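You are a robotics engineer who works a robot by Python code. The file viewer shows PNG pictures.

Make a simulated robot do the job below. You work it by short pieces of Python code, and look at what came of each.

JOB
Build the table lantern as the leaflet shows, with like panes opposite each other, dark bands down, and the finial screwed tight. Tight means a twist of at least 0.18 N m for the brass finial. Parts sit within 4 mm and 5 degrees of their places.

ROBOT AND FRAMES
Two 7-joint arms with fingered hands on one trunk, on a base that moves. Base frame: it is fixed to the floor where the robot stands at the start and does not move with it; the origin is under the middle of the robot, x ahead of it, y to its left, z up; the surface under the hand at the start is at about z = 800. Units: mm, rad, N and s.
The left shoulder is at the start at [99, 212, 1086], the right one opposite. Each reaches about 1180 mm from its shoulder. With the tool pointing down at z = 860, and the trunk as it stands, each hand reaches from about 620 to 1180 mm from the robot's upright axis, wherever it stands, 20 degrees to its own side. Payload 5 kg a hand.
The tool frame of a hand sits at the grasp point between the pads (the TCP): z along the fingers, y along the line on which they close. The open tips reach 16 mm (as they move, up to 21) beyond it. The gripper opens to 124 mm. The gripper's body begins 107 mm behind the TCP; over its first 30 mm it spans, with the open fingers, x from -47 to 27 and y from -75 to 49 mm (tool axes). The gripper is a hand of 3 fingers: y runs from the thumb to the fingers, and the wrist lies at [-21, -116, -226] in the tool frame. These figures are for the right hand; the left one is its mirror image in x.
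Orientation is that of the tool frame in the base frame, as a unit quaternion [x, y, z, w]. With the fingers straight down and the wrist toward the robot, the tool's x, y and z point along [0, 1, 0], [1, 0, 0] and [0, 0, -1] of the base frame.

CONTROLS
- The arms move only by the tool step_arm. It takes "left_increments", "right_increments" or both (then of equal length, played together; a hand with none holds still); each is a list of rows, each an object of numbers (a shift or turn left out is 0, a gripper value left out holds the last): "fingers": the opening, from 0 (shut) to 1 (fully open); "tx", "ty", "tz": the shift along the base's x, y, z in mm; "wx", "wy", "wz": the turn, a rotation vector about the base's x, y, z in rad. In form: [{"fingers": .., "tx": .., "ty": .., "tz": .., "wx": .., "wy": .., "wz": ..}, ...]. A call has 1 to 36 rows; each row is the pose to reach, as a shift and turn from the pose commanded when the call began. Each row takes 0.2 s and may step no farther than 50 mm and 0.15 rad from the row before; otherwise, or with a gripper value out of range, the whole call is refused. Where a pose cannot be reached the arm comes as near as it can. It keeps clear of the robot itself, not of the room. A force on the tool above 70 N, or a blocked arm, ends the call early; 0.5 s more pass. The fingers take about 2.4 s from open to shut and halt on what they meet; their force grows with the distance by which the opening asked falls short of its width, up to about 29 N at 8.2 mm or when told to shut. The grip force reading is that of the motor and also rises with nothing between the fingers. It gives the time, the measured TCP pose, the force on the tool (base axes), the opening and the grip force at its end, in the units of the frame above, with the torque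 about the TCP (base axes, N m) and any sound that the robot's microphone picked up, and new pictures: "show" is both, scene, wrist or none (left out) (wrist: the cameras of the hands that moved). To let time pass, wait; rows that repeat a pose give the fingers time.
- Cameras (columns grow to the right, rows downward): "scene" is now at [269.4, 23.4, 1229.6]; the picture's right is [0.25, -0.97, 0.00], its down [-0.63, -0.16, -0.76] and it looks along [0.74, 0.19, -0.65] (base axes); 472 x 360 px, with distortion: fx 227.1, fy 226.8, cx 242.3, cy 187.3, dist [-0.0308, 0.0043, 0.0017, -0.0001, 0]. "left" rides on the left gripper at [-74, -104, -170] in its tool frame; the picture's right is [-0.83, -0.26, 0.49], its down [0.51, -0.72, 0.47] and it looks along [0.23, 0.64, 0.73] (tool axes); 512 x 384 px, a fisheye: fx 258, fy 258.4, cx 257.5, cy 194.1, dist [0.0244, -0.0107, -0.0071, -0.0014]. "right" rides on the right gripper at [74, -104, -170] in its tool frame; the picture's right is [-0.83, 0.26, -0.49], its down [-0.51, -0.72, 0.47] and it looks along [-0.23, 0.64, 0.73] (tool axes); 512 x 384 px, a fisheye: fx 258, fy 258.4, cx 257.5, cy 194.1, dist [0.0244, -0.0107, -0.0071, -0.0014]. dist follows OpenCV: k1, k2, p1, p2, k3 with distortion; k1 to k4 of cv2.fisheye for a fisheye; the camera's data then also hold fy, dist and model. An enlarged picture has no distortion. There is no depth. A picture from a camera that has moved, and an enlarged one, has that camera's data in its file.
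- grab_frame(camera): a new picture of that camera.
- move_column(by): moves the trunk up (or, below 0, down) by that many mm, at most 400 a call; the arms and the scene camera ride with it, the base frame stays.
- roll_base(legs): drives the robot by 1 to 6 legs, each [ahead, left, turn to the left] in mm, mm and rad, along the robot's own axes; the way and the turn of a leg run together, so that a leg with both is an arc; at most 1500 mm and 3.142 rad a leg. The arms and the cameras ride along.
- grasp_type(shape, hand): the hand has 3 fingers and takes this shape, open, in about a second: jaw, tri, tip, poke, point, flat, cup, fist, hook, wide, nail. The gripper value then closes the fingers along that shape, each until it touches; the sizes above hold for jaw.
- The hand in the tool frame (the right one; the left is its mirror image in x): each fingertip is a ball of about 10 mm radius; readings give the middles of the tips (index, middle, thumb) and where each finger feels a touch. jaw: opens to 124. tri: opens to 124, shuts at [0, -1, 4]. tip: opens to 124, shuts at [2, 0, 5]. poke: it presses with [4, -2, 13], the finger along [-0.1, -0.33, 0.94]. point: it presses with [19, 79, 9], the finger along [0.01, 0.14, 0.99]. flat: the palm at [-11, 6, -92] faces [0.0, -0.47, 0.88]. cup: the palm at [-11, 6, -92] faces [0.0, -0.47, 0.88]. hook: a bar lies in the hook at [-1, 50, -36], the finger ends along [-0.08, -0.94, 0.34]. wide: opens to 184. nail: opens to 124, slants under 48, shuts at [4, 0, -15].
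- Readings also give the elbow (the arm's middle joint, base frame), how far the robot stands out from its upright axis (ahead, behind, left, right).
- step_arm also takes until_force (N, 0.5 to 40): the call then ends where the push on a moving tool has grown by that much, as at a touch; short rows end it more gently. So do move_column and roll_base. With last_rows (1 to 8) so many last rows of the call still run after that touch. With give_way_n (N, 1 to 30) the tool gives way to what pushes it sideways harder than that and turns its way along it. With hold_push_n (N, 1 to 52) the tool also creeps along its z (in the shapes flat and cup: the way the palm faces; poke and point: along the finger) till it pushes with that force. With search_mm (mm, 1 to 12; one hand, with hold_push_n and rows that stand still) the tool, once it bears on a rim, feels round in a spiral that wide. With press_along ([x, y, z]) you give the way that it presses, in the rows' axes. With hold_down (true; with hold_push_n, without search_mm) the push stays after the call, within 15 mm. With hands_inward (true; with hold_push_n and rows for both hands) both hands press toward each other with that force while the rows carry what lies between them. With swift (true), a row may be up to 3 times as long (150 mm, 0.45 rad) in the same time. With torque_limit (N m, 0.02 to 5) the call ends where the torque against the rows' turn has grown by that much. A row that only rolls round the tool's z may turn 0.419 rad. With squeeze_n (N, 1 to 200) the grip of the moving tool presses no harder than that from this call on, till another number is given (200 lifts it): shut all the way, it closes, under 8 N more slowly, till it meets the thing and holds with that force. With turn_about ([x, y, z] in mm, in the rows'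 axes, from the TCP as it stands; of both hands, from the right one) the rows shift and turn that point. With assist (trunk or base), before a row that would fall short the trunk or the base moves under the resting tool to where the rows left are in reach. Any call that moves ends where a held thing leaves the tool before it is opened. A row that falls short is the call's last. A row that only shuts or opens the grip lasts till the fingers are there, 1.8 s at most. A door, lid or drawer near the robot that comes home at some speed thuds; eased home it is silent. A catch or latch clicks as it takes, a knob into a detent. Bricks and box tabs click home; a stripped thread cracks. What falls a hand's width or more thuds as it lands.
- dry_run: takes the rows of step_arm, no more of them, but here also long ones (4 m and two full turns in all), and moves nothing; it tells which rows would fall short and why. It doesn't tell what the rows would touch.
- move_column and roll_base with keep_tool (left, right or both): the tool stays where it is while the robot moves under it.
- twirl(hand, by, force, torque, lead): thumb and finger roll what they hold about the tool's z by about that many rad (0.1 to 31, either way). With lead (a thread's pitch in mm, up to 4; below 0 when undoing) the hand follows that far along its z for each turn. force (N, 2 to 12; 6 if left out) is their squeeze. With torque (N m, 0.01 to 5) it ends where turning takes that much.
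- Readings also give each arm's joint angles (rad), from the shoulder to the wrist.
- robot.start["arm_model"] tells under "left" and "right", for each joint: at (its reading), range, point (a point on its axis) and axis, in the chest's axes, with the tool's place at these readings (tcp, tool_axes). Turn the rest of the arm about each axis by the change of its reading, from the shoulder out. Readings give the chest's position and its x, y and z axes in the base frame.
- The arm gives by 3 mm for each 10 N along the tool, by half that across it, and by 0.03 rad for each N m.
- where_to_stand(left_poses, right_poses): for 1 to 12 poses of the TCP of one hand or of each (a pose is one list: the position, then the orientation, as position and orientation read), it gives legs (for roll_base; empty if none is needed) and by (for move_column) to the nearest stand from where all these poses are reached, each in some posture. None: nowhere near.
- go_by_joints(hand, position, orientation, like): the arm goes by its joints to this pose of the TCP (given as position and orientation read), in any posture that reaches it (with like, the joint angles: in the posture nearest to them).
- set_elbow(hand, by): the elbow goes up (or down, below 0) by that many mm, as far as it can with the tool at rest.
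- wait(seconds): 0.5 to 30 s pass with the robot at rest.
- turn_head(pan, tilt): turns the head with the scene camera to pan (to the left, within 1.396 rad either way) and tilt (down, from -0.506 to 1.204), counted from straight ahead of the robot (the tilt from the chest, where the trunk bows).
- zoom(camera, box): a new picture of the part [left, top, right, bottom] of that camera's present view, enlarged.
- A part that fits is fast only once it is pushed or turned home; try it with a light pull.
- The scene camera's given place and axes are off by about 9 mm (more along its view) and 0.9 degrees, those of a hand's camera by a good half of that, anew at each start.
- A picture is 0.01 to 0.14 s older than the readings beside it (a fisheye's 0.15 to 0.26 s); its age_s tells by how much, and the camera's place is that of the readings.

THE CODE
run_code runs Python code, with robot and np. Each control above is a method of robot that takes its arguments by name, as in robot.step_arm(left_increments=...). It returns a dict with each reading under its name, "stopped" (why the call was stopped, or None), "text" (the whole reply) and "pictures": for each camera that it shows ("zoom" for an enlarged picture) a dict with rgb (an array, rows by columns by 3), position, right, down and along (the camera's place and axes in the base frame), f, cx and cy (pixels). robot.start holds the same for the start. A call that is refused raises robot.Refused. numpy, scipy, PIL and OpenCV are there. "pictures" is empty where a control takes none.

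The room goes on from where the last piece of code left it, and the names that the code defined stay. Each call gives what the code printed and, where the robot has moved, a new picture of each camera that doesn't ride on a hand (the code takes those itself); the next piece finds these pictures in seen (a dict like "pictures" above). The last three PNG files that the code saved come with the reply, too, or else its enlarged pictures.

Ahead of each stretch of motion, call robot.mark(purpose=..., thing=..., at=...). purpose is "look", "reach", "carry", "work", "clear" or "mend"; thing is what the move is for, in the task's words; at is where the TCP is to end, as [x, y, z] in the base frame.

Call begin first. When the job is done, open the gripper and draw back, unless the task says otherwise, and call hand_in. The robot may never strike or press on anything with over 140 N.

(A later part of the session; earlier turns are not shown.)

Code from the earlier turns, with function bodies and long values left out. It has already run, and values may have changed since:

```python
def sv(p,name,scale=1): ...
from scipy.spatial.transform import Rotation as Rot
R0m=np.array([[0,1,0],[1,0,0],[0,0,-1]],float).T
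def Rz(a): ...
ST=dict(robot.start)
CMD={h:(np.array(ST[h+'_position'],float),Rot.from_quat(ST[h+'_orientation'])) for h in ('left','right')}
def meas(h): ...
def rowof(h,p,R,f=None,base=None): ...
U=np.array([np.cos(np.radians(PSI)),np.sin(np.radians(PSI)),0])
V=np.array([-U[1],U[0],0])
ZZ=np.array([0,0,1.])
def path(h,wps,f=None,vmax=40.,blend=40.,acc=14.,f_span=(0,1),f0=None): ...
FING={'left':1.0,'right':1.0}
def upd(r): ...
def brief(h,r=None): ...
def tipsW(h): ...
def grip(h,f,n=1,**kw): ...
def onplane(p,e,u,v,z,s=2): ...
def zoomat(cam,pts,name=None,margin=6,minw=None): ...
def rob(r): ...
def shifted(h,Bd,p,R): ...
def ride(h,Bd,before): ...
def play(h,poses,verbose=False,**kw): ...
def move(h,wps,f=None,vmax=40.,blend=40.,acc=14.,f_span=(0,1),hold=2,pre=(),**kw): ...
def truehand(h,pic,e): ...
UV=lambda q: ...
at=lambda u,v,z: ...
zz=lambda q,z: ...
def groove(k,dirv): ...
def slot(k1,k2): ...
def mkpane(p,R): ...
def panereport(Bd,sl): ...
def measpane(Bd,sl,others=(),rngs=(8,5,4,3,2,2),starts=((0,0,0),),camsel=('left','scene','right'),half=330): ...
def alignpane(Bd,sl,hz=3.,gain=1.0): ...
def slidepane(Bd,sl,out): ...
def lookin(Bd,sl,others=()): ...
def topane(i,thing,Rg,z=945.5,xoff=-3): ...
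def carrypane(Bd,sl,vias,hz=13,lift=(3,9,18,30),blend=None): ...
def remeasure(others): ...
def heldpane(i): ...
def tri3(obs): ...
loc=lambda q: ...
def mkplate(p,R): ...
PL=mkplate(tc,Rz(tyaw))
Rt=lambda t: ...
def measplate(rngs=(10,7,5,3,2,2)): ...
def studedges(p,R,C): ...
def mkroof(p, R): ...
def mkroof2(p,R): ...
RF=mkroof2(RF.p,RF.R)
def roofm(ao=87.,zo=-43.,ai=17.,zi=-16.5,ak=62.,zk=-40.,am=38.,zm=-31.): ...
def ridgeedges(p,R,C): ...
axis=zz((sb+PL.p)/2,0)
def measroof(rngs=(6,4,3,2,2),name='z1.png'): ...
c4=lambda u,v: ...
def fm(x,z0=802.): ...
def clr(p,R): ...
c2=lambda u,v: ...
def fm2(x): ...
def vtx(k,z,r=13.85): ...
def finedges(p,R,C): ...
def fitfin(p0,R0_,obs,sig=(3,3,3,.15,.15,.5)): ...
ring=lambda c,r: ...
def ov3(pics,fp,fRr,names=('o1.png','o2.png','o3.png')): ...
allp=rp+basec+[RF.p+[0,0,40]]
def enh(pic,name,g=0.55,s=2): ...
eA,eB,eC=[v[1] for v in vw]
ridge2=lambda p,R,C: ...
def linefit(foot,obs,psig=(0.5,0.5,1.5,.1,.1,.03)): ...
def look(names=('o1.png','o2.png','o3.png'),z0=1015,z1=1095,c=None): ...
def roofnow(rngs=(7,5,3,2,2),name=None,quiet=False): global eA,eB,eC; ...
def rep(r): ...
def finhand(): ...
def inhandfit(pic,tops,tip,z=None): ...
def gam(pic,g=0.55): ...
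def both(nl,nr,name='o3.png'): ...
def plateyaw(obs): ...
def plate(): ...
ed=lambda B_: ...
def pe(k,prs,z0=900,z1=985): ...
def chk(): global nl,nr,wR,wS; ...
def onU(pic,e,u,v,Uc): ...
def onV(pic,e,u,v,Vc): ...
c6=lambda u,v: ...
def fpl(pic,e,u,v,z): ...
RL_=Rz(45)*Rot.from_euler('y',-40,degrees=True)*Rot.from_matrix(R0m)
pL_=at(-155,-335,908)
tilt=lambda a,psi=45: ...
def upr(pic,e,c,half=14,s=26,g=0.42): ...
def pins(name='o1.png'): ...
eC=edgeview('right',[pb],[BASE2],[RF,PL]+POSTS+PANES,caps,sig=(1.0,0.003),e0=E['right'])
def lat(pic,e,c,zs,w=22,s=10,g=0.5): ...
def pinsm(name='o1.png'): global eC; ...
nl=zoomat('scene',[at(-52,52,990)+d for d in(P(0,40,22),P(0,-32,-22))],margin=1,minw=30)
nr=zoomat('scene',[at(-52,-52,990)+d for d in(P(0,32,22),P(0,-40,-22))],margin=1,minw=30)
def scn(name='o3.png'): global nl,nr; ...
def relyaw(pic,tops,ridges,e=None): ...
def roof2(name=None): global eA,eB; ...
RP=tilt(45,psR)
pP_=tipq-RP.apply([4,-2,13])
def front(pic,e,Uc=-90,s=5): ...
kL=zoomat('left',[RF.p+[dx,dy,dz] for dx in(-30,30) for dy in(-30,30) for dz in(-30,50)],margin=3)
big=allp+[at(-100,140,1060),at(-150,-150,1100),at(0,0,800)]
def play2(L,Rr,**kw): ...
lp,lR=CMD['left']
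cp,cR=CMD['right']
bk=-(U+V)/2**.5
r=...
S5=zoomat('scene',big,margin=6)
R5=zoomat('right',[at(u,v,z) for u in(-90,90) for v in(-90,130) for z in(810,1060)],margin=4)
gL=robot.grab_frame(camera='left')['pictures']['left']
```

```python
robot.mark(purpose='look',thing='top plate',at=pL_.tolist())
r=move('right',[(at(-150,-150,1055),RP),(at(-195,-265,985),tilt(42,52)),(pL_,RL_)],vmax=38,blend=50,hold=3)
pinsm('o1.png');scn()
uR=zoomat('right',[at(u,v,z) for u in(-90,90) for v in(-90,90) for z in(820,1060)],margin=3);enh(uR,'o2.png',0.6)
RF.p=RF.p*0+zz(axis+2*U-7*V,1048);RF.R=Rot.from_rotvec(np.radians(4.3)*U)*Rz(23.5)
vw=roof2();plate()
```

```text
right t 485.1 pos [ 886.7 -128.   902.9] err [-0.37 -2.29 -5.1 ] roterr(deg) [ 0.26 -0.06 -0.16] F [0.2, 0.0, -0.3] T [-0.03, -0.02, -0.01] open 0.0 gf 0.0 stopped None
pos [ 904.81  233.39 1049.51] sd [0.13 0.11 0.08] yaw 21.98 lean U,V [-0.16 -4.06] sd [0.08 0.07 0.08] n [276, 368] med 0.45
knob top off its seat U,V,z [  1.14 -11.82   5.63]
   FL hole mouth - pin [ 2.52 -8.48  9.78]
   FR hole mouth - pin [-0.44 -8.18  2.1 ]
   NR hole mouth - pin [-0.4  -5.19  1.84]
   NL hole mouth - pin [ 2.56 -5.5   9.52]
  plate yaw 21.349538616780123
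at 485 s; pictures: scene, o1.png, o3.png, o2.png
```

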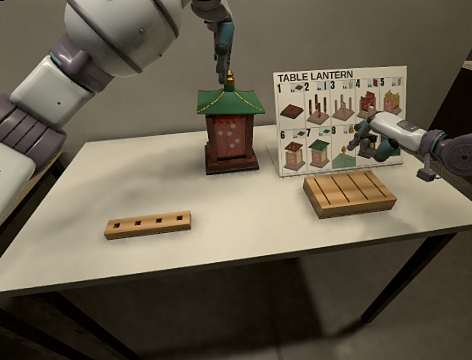

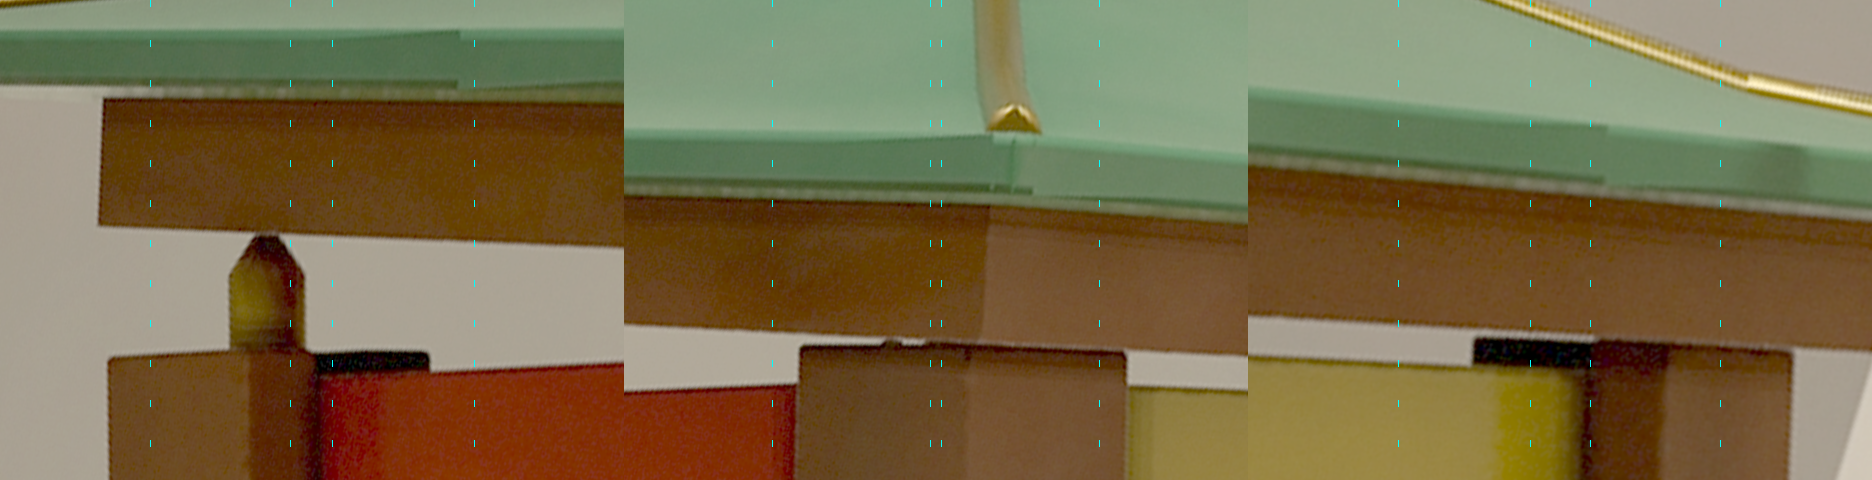

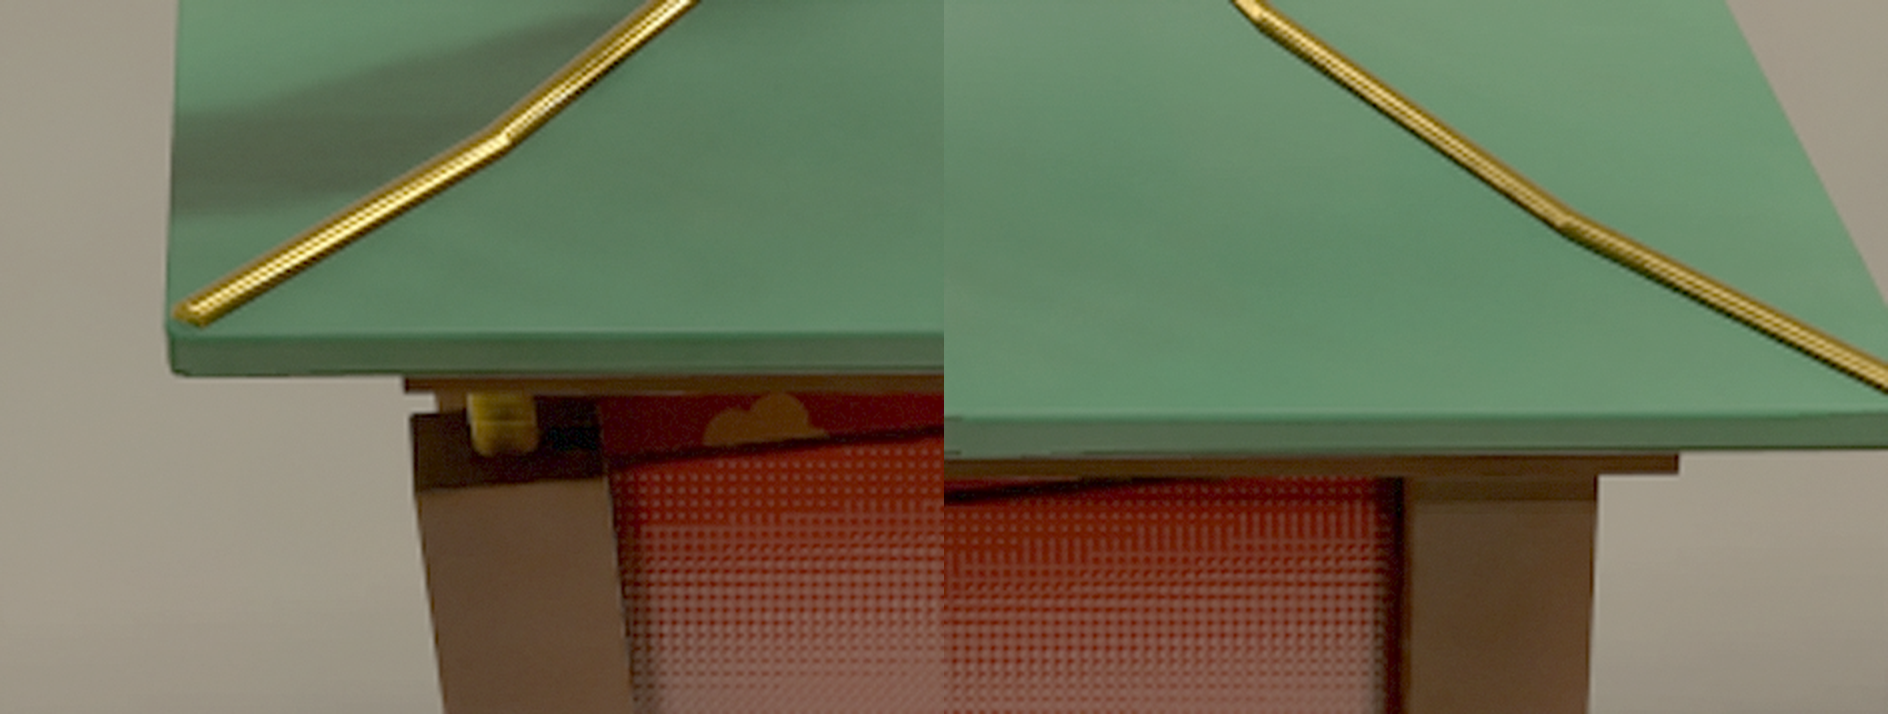

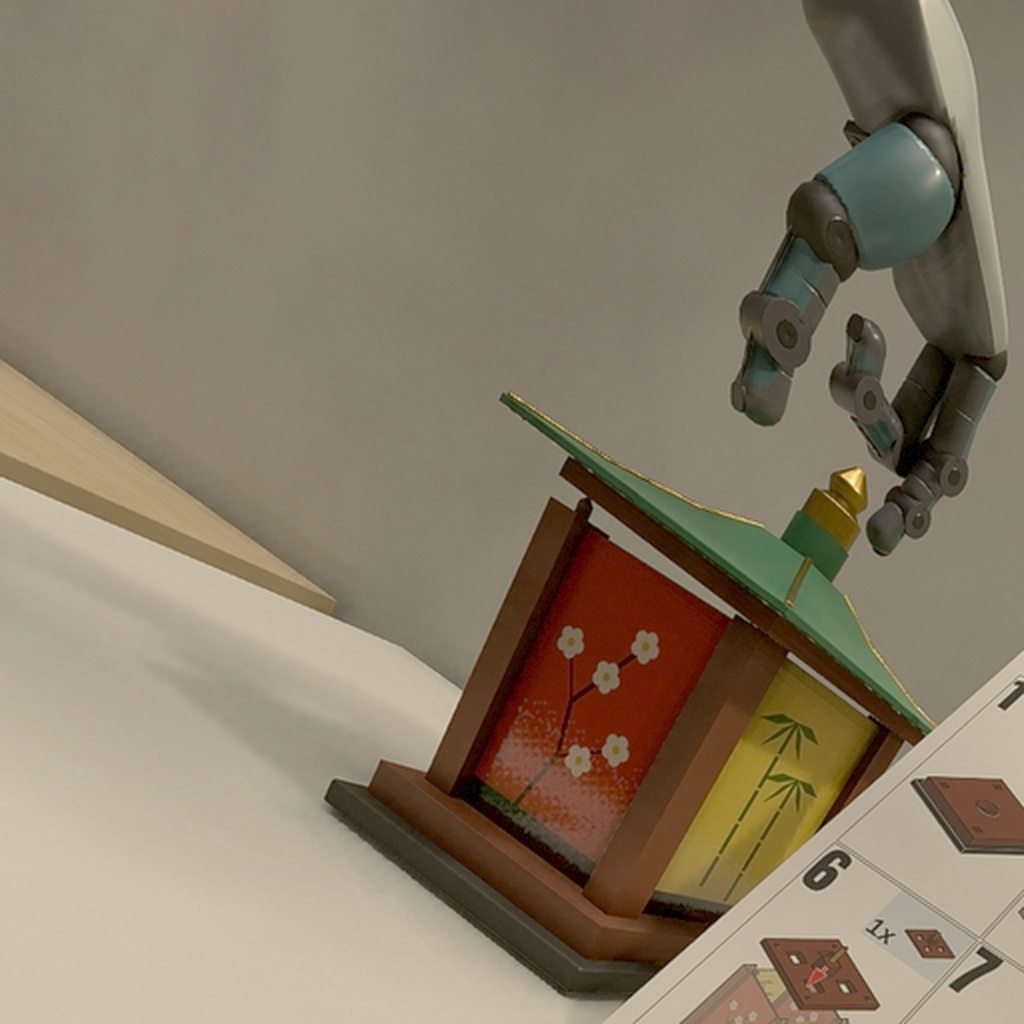

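```python
hp,hR=truehand('left',vw[0][0],eA);cp,cR=CMD['left'];mp,mR=meas('left');print(hp-mp)
fa_rel=np.array([-0.9,-0.5,0])
RG=RF.R*Rz(9.2-21.98)*Rot.from_matrix(R0m)   # square on a pair of flats
foot=RF.p+RF.R.apply(fa_rel)
tg=cp+(foot-RG.apply([0.0,0.3,15.0])-0.5*(hp+mp))
robot.mark(purpose='mend',thing='roof and top plate',at=tg.tolist())
ps=path('left',[(tg-RG.apply([0,0,12]),RG),(tg,RG)],f=38/124,vmax=6,blend=4,acc=3);print(len(ps))
r=play('left',ps+[ps[-1]]*3,until_force=3);rep(r)
vw=roof2();hp,hR=truehand('left',vw[0][0],eA);print('foot in true hand',hR.inv().apply(RF.p+RF.R.apply(fa_rel)-hp))
kL=zoomat('left',[RF.p+[dx,dy,dz] for dx in(-30,30) for dy in(-30,30) for dz in(-30,50)],margin=3);enh(kL,'o1.png',0.7)
kR=zoomat('right',[RF.p+[0,0,12]],margin=2,minw=45);upr(kR,eC,RF.p+[0,0,12],half=40,s=11,g=0.6).save('o2.png')
```

```text
[-0.02  0.71  0.43]
7
left t 487.4 pos [ 904.1  232.  1065.1] err [0.62 1.66 0.29] roterr(deg) [ 0.32 -0.13  0.12] F [-0.3, -0.5, 0.5] T [-0.02, 0.0, 0.0] open 39.0 gf 0.1 stopped None
   tips [[-1.0, 27.5, 5.1], [13.1, -3.9, -57.2], [-0.4, -29.8, 2.5]] touch None meanF [0.05, 0.25, 0.04]
pos [ 906.11  233.64 1048.92] sd [0.16 0.11 0.09] yaw 21.93 lean U,V [-0.18 -4.07] sd [0.08 0.07 0.1 ] n [261, 368] med 0.43
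knob top off its seat U,V,z [  2.44 -12.1    5.04]
foot in true hand [ 0.07  1.39 15.79]
at 487 s; pictures: scene, o1.png, o2.png
```

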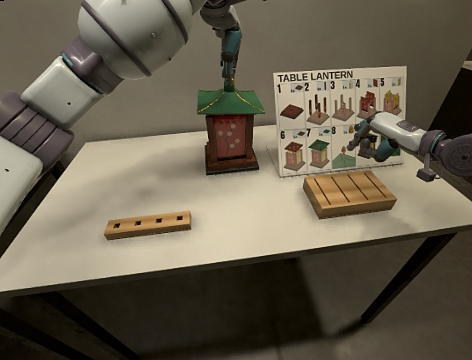

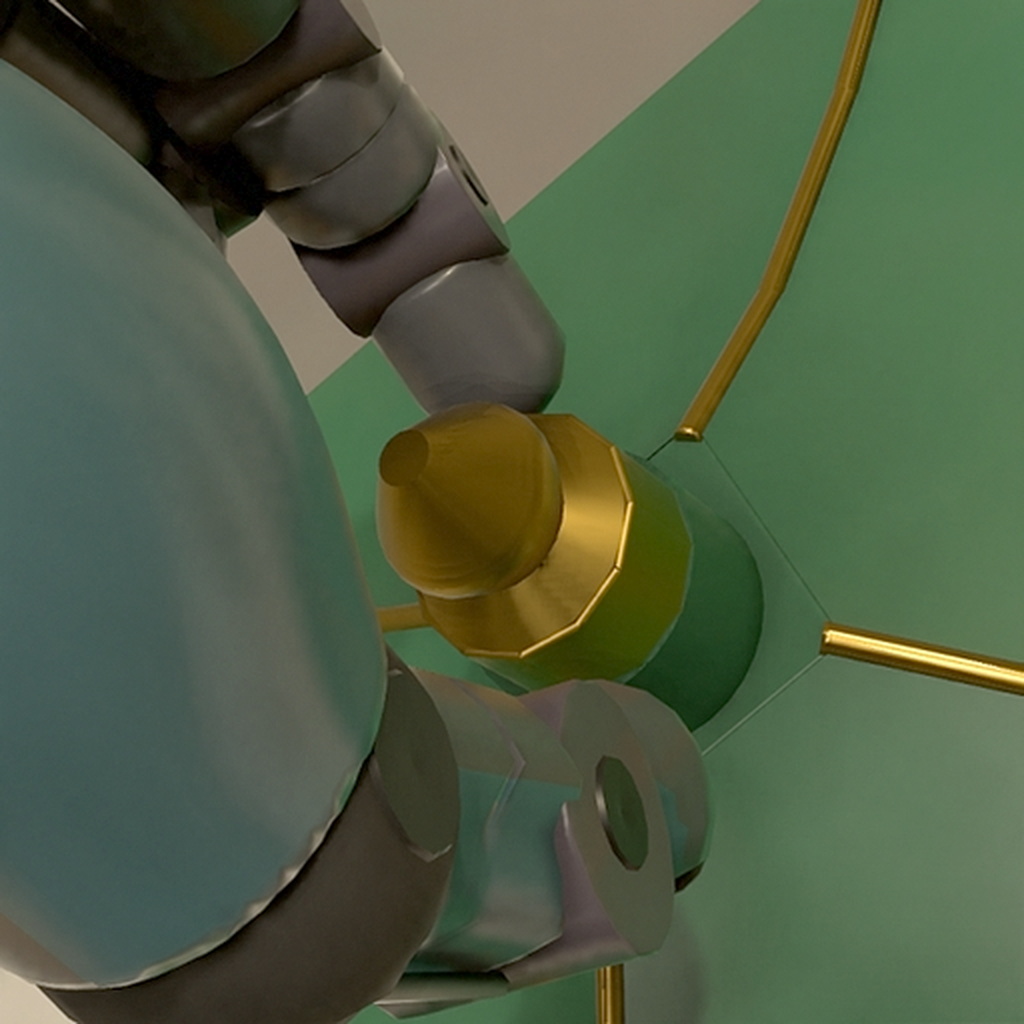

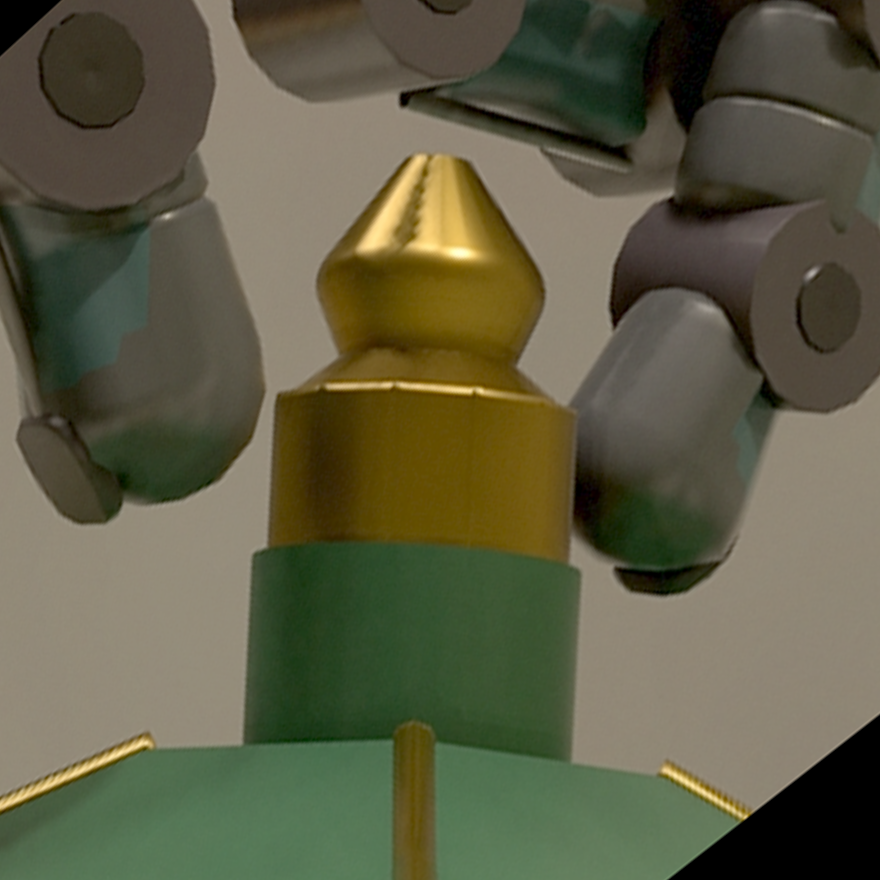

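```python
cp,cR=CMD['left'];d=cR.apply([0.2,0.8,2.3])
r=play('left',[(cp+d,cR,35/124),(cp+d,cR,31.5/124),(cp+d,cR,31.5/124)],squeeze_n=10)
r=grip('left',0.0,1,squeeze_n=10);rep(r)
r=grip('left',0.0,2);rep(r)
ok=r.get('left_touch') and all(t_ is None or t_[2]<9 for t_ in r['left_touch']) and abs(ST['left_mean force'][2])<2 and ST['left_opening']>19
print(ok)
if ok:
    plate();b4=meas('left')
    cp,cR=CMD['left']
    tp,tR=shifted('left',PL,zz(axis,985.3+9.8+13.5),Rz(22.9));tp=tp+[0,0,1.5]
    print('move',UV(tp)-UV(cp),np.degrees((tR*cR.inv()).as_rotvec()))
    rot=lambda s:Rot.from_rotvec((tR*cR.inv()).as_rotvec()*s)*cR
    dz=tp[2]-cp[2];dxy=zz(tp-cp,0)
    # rise and level about the left pins first, then slide back over the pins
    seq=[(0.15,0,0),(0.32,.05,.1),(0.5,.15,.3),(0.68,.28,.55),(0.85,.4,.8),(1,.5,1),(1.05,.62,1),(1.05,.76,1),(1.05,.9,1),(1,1,1),(1,1,1),(1,1,1),(1,1,1),(1,1,1)]
    r=play('left',[(cp+dxy*b+ZZ*dz*a,rot(c),None) for a,b,c in seq],until_force=10);rep(r)
    ride('left',RF,b4)
pinsm('o1.png');scn()
```

```text
left t 489.1 pos [ 902.4  233.3 1061.3] err [-1.78  2.48 -1.22] roterr(deg) [ 0.32 -0.13  0.12] F [0.5, 0.5, -0.4] T [-0.01, -0.01, 0.0] open 31.2 gf 0.0 stopped None
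left_touch: [[-2.6, 14.5, 5.3], -, [0.8, -12.2, 3.4]]
left t 490.4 pos [ 902.5  233.3 1061. ] err [-1.68  2.48 -1.52] roterr(deg) [ 0.32 -0.13  0.21] F [0.5, 0.5, -0.3] T [0.05, -0.04, 0.05] open 23.0 gf 10.2 stopped None
   tips [[-2.2, 20.1, 5.1], [12.9, -6.0, -64.0], [0.4, -21.0, 2.6]] touch [[-2.6, 14.5, 5.3], None, [0.8, -12.2, 3.4]] meanF [-0.25, 0.25, 0.3]
left_touch: [[-3.2, 14.8, 4.6], -, [1.2, -13.1, 2.8]]
left t 491.0 pos [ 902.5  233.4 1061. ] err [-1.68  2.58 -1.52] roterr(deg) [ 0.32 -0.13  0.21] F [-1.0, 0.6, -0.8] T [0.01, -0.04, 0.04] open 23.0 gf 10.2 stopped None
   tips [[-2.2, 20.1, 5.1], [12.8, -3.3, -70.7], [0.4, -21.0, 2.6]] touch [[-3.2, 14.8, 4.6], None, [1.2, -13.1, 2.8]] meanF [-0.11, -0.02, 0.15]
True
   FL hole mouth - pin [ 3.88 -8.8   9.22]
   FR hole mouth - pin [ 0.84 -8.49  1.52]
   NR hole mouth - pin [ 0.88 -5.42  1.23]
   NL hole mouth - pin [ 3.92 -5.73  8.93]
  plate yaw 21.303575288555848
move [-2.12 11.96  9.8 ] [-3.77 -1.37  1.59]
left_touch: [[-3.2, 12.7, 5.1], -, [1.2, -13.4, 3.2]]
left t 494.0 pos [ 898.7  243.4 1070.4] err [ 1.13  2.39 -1.92] roterr(deg) [ 0.15 -0.1   0.08] F [0.4, -0.3, -4.6] T [-0.03, 0.02, -0.01] open 22.7 gf 10.3 stopped None
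   tips [[-2.2, 20.1, 5.1], [12.2, -3.0, -70.7], [0.4, -21.0, 2.6]] touch [[-3.2, 12.7, 5.1], None, [1.2, -13.4, 3.2]] meanF [0.11, 0.01, -4.33]
at 494 s; pictures: scene, o1.png, o3.png
```

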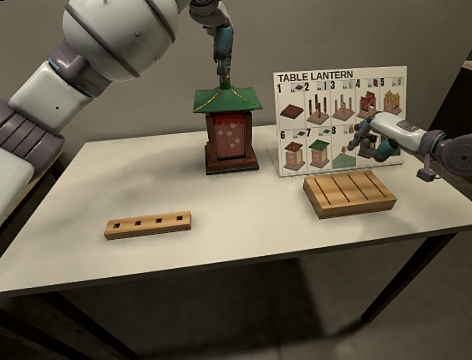

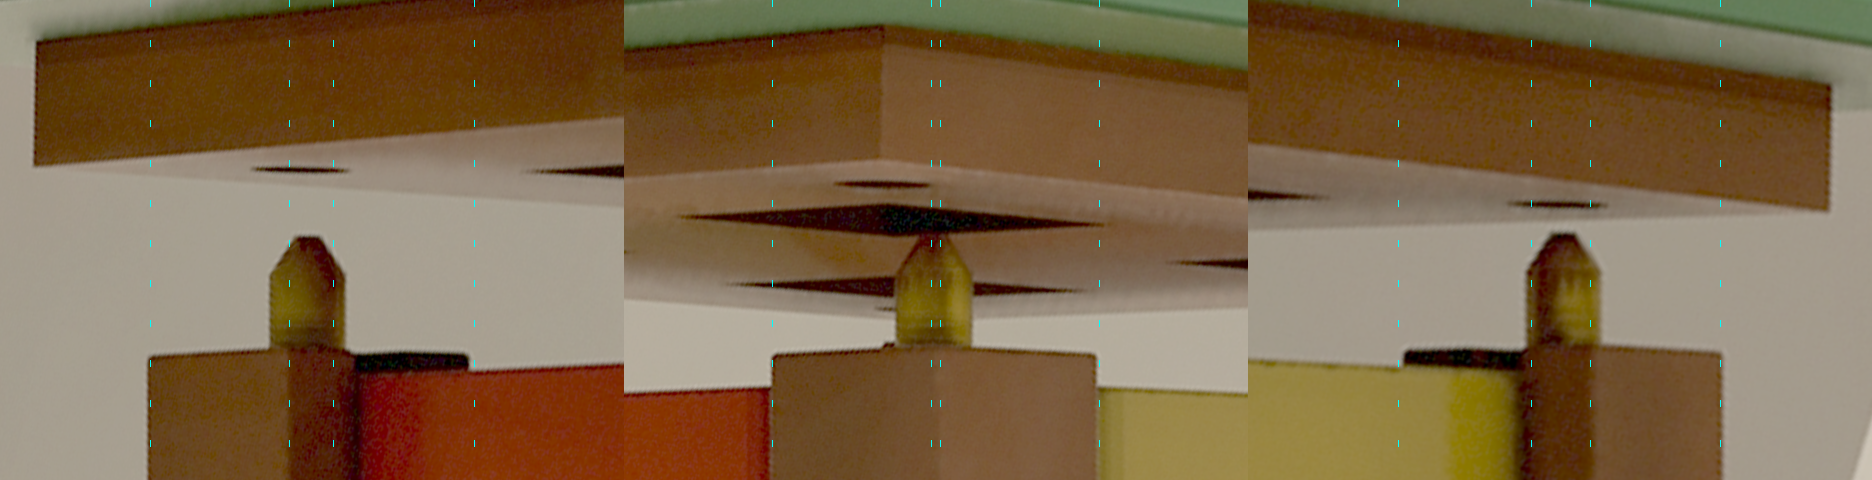

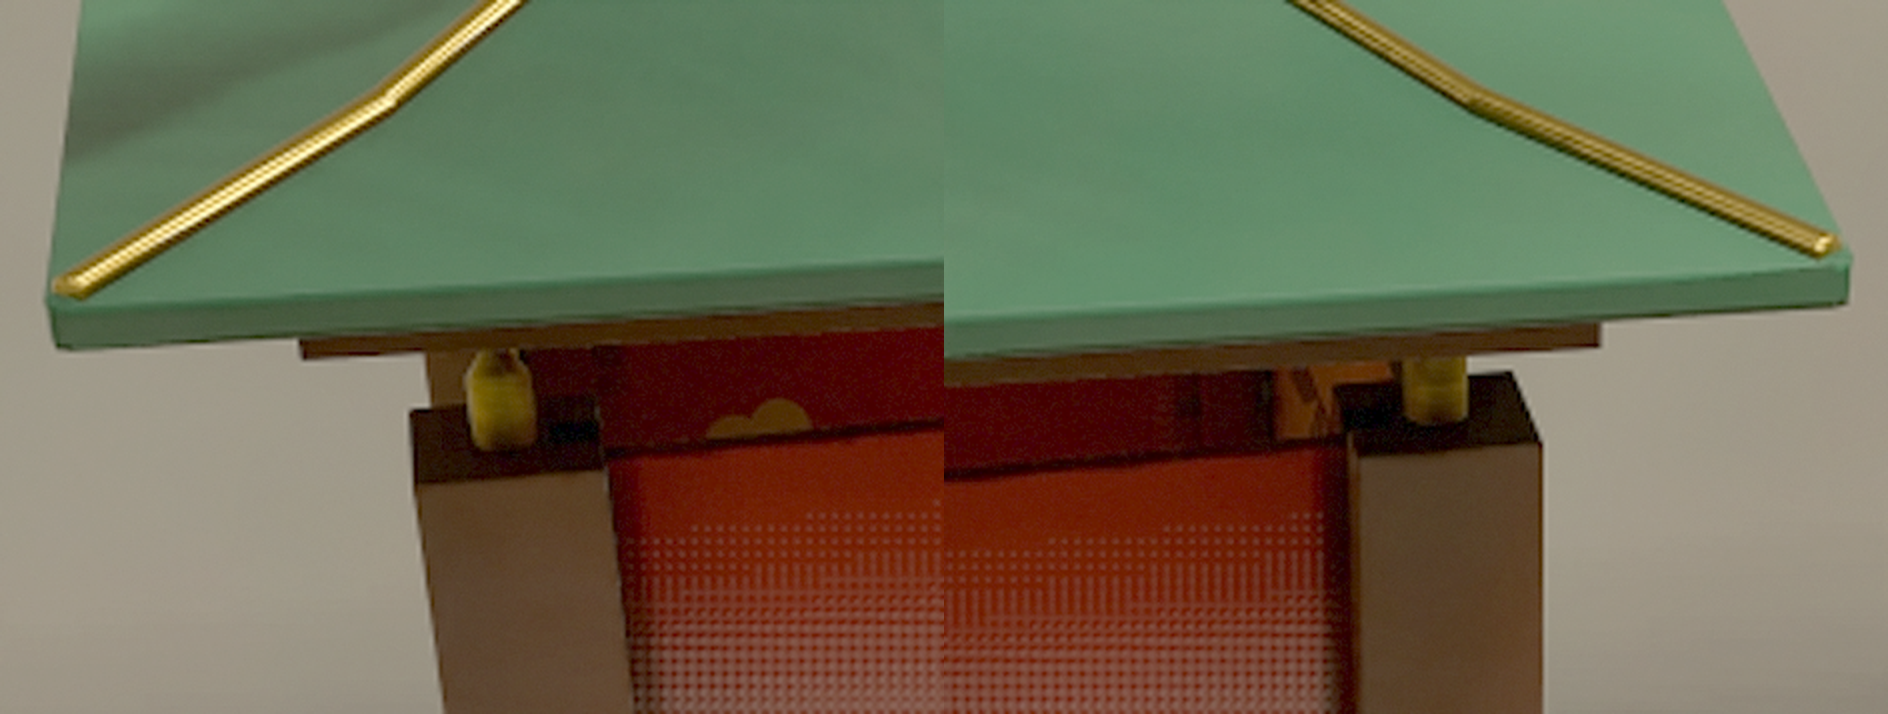

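```python
def solve(offs,nlpost,nrpost,nlc,nrc,zpl):
    """offs: hole minus pin, to the right in the low view (NL,NR,FR); the rest: pixels in the scene views"""
    a=[UV(onplane(nl,eB,*nlpost,985.0)),UV(onplane(nr,eB,nrpost[0]-944,nrpost[1],985.0))];print('near posts (U,V of top)',a[0][:2]+[8.9,-8.9],a[1][:2]+[8.9,8.9])
    c=[onU(nl,eB,*nlc,-70.5),onU(nr,eB,nrc[0]-944,nrc[1],-70.5)];print('plate corners',c)
    dv=(c[0][1]+c[1][1])/2-(a[0][1]+a[1][1])/2
    A=np.array([[0.797,-0.605,-10.6],[0.687,-0.727,77.8],[0.569,-0.822,-13.9],[0,1,-70-6.5]]);b=np.array(list(offs)+[dv])
    x=np.linalg.lstsq(A,b,rcond=None)[0];print('near edge dV',round(dv,2),'-> a,b',x[:2],'yaw',np.degrees(x[2]).round(2),'res',A@x-b);return x
x=solve((-0.55,-3.9,-0.3),(416,484),(1541,443),(302,360),(1600,347),0)
```

```text
near posts (U,V of top) [-55.96  54.07] [-56.13 -55.32]
plate corners [array([ -70.5 ,   71.46, 1000.01]), array([-70.5 , -68.77, 996.15])]
near edge dV 1.97 -> a,b [-2.1  -0.75] yaw -2.12 res [-0.27  0.12  0.24  0.12]
at 494 s; pictures: none, as the robot has not moved
```

```python
cp,cR=CMD['left'];d=1.7*U+0.5*V-0.7*ZZ
r=play('left',[(cp+d*s,Rz(2.15*s)*cR,None) for s in(0.15,0.4,0.65,0.88,1,1,1,1,1)]);rep(r)
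pinsm('o1.png');scn()
```

```text
left_touch: [[-3.5, 13.1, 4.8], -, [1.2, -13.5, 3.5]]
left t 495.9 pos [ 899.8  244.6 1070.9] err [ 0.86  2.47 -0.72] roterr(deg) [ 0.26 -0.33 -0.11] F [0.1, 1.3, -4.5] T [0.0, -0.01, -0.02] open 22.7 gf 10.2 stopped None
   tips [[-2.2, 20.1, 5.1], [12.2, -3.0, -70.7], [0.4, -21.0, 2.6]] touch [[-3.5, 13.1, 4.8], None, [1.2, -13.5, 3.5]] meanF [0.11, 0.17, -4.64]
at 496 s; pictures: scene, o1.png, o3.png
```

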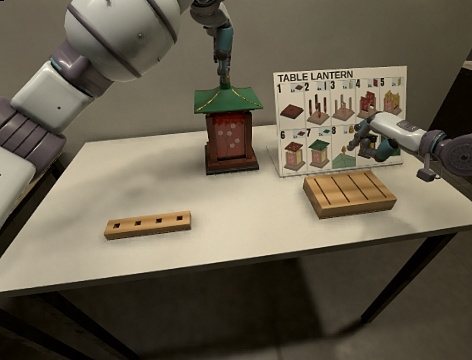

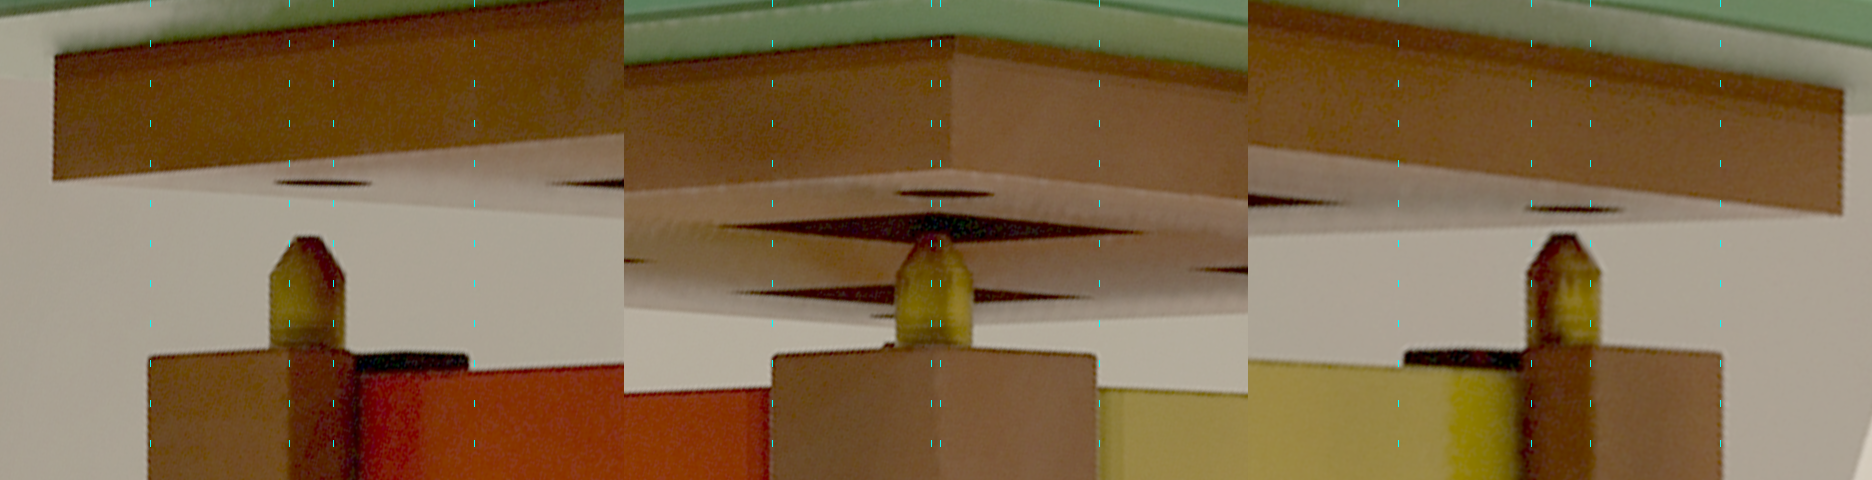

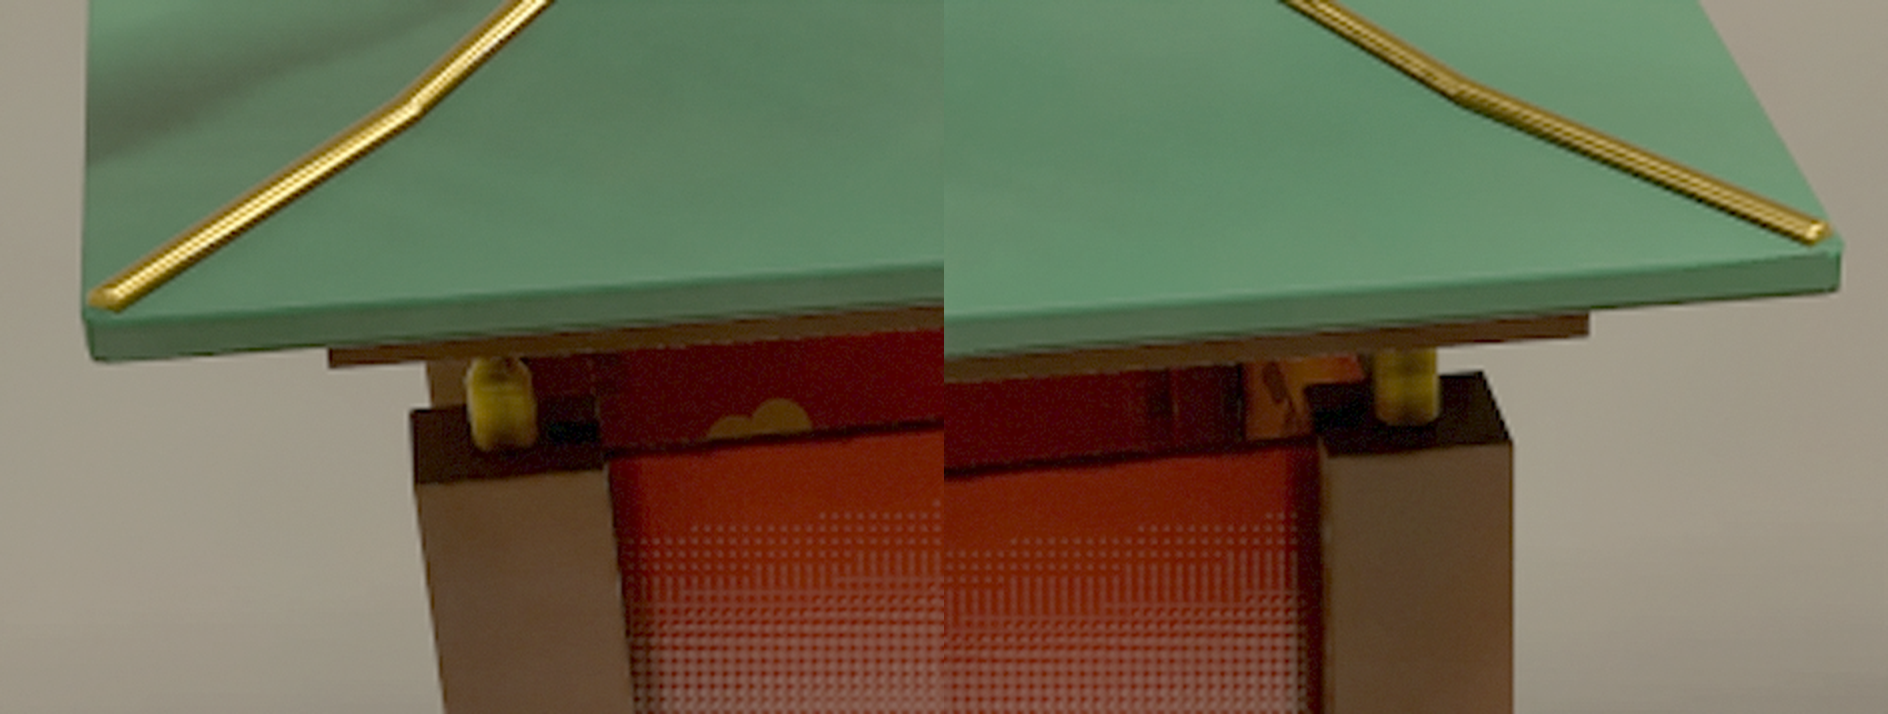

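```python
print(solve((1.15,0.9,0.8),(416,484),(1512,443),(331,369),(1588,335),0))
print(CMD, FING)
pinsm('o1.png'); scn()
```

```text
near posts (U,V of top) [-56.01  54.2 ] [-56.19 -55.22]
plate corners [array([-70.5 ,  69.12, 998.93]), array([-70.5 , -70.29, 997.14])]
near edge dV -0.07 -> a,b [ 1.3 -0.1] yaw -0.04 res [-0.04  0.02  0.04  0.02]
[ 1.3 -0.1 -0. ]
{'left': (array([ 898.94,  242.13, 1071.62]), Rotation.from_matrix(array([[-0.22,  0.97, -0.  ],
                            [ 0.97,  0.22,  0.  ],
                            [ 0.  , -0.  , -1.  ]]))), 'right': (array([ 887.07, -125.71,  908.  ]), Rotation.from_matrix(array([[-0.71,  0.54,  0.45],
                            [ 0.71,  0.54,  0.45],
                            [-0.  ,  0.64, -0.77]])))} {'left': 0.0, 'right': 0.3548387096774194}
at 496 s; pictures: o1.png, o3.png
```

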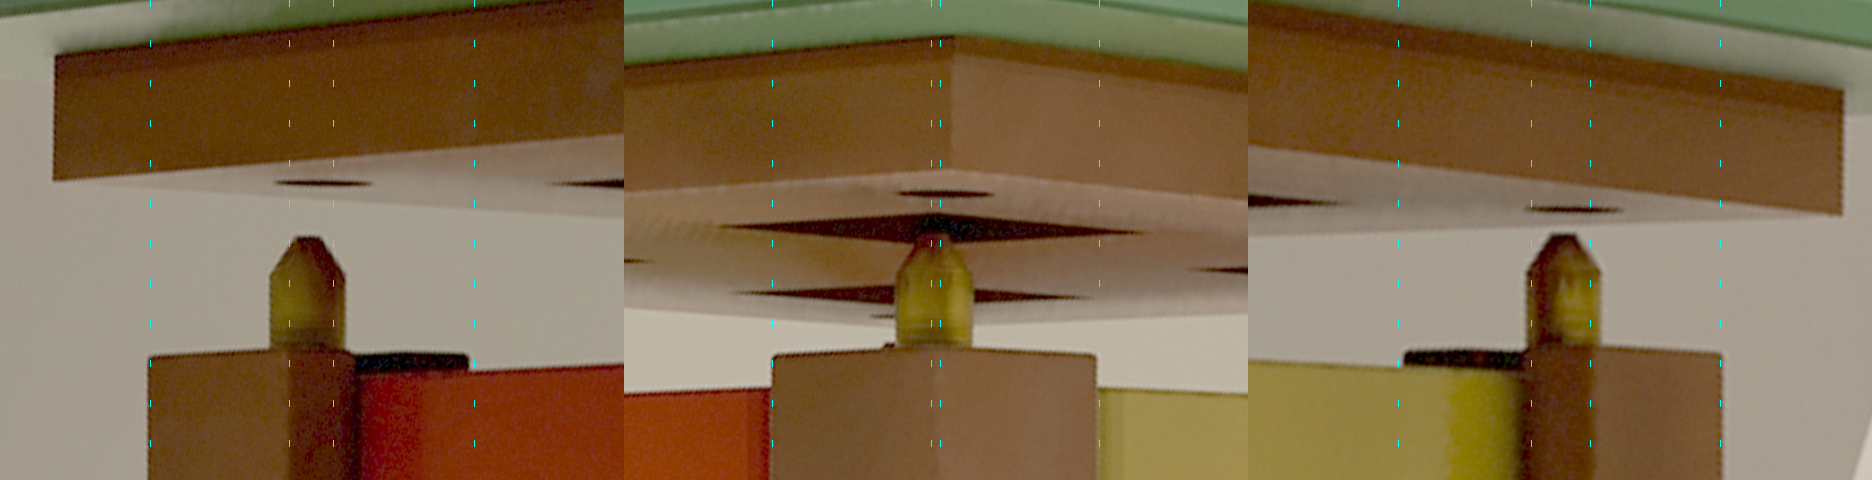

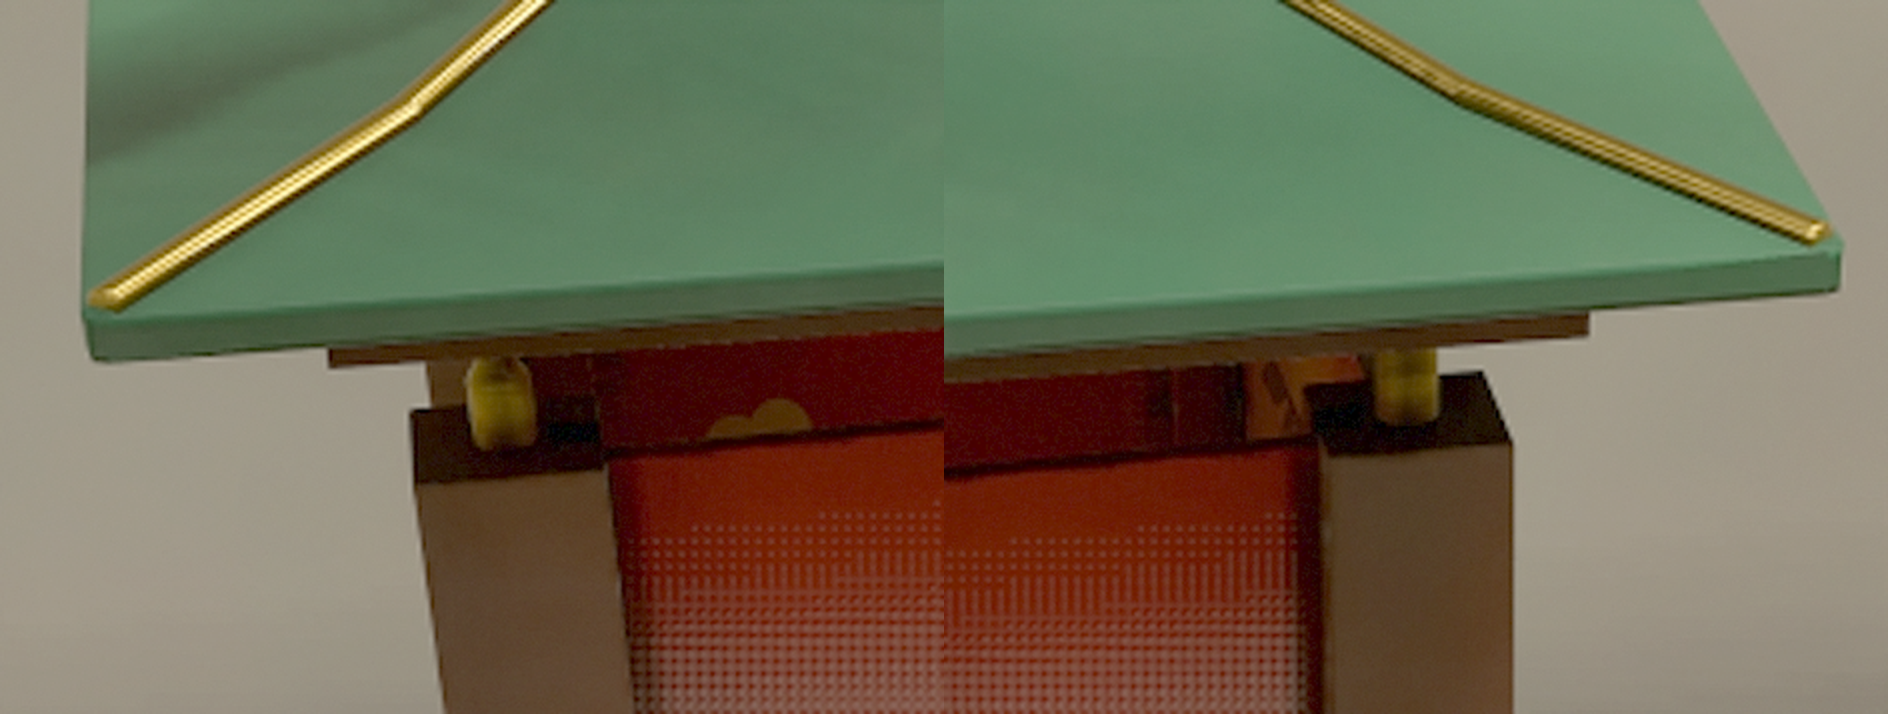

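```python
robot.mark(purpose="mend",thing="roof and top plate",at=[898.6,244.2,1057.0])
cp,cR=CMD['left']; d=-1.3*U+0.1*V-0.8*ZZ
b4=meas('left')
r=play('left',[(cp+d*t,cR,None) for t in (0.35,0.7,1,1,1)]); rep(r)
print(UV(meas('left')[0])-UV(b4[0]))
pinsm('o1.png'); scn()
```

```text
left_touch: [[-2.8, 13.4, 4.9], -, [1.0, -12.5, 2.9]]
left t 497.0 pos [ 898.6  243.3 1068.5] err [ 0.9   1.58 -2.32] roterr(deg) [ 0.26 -0.33 -0.11] F [0.2, -0.2, -3.8] T [0.02, 0.01, -0.02] open 22.7 gf 10.6 stopped None
   tips [[-2.2, 20.1, 5.1], [12.2, -3.0, -70.7], [0.4, -21.0, 2.6]] touch [[-2.8, 13.4, 4.9], None, [1.0, -12.5, 2.9]] meanF [0.07, 0.28, -4.59]
[-1.61 -0.73 -2.4 ]
at 497 s; pictures: scene, o1.png, o3.png
```

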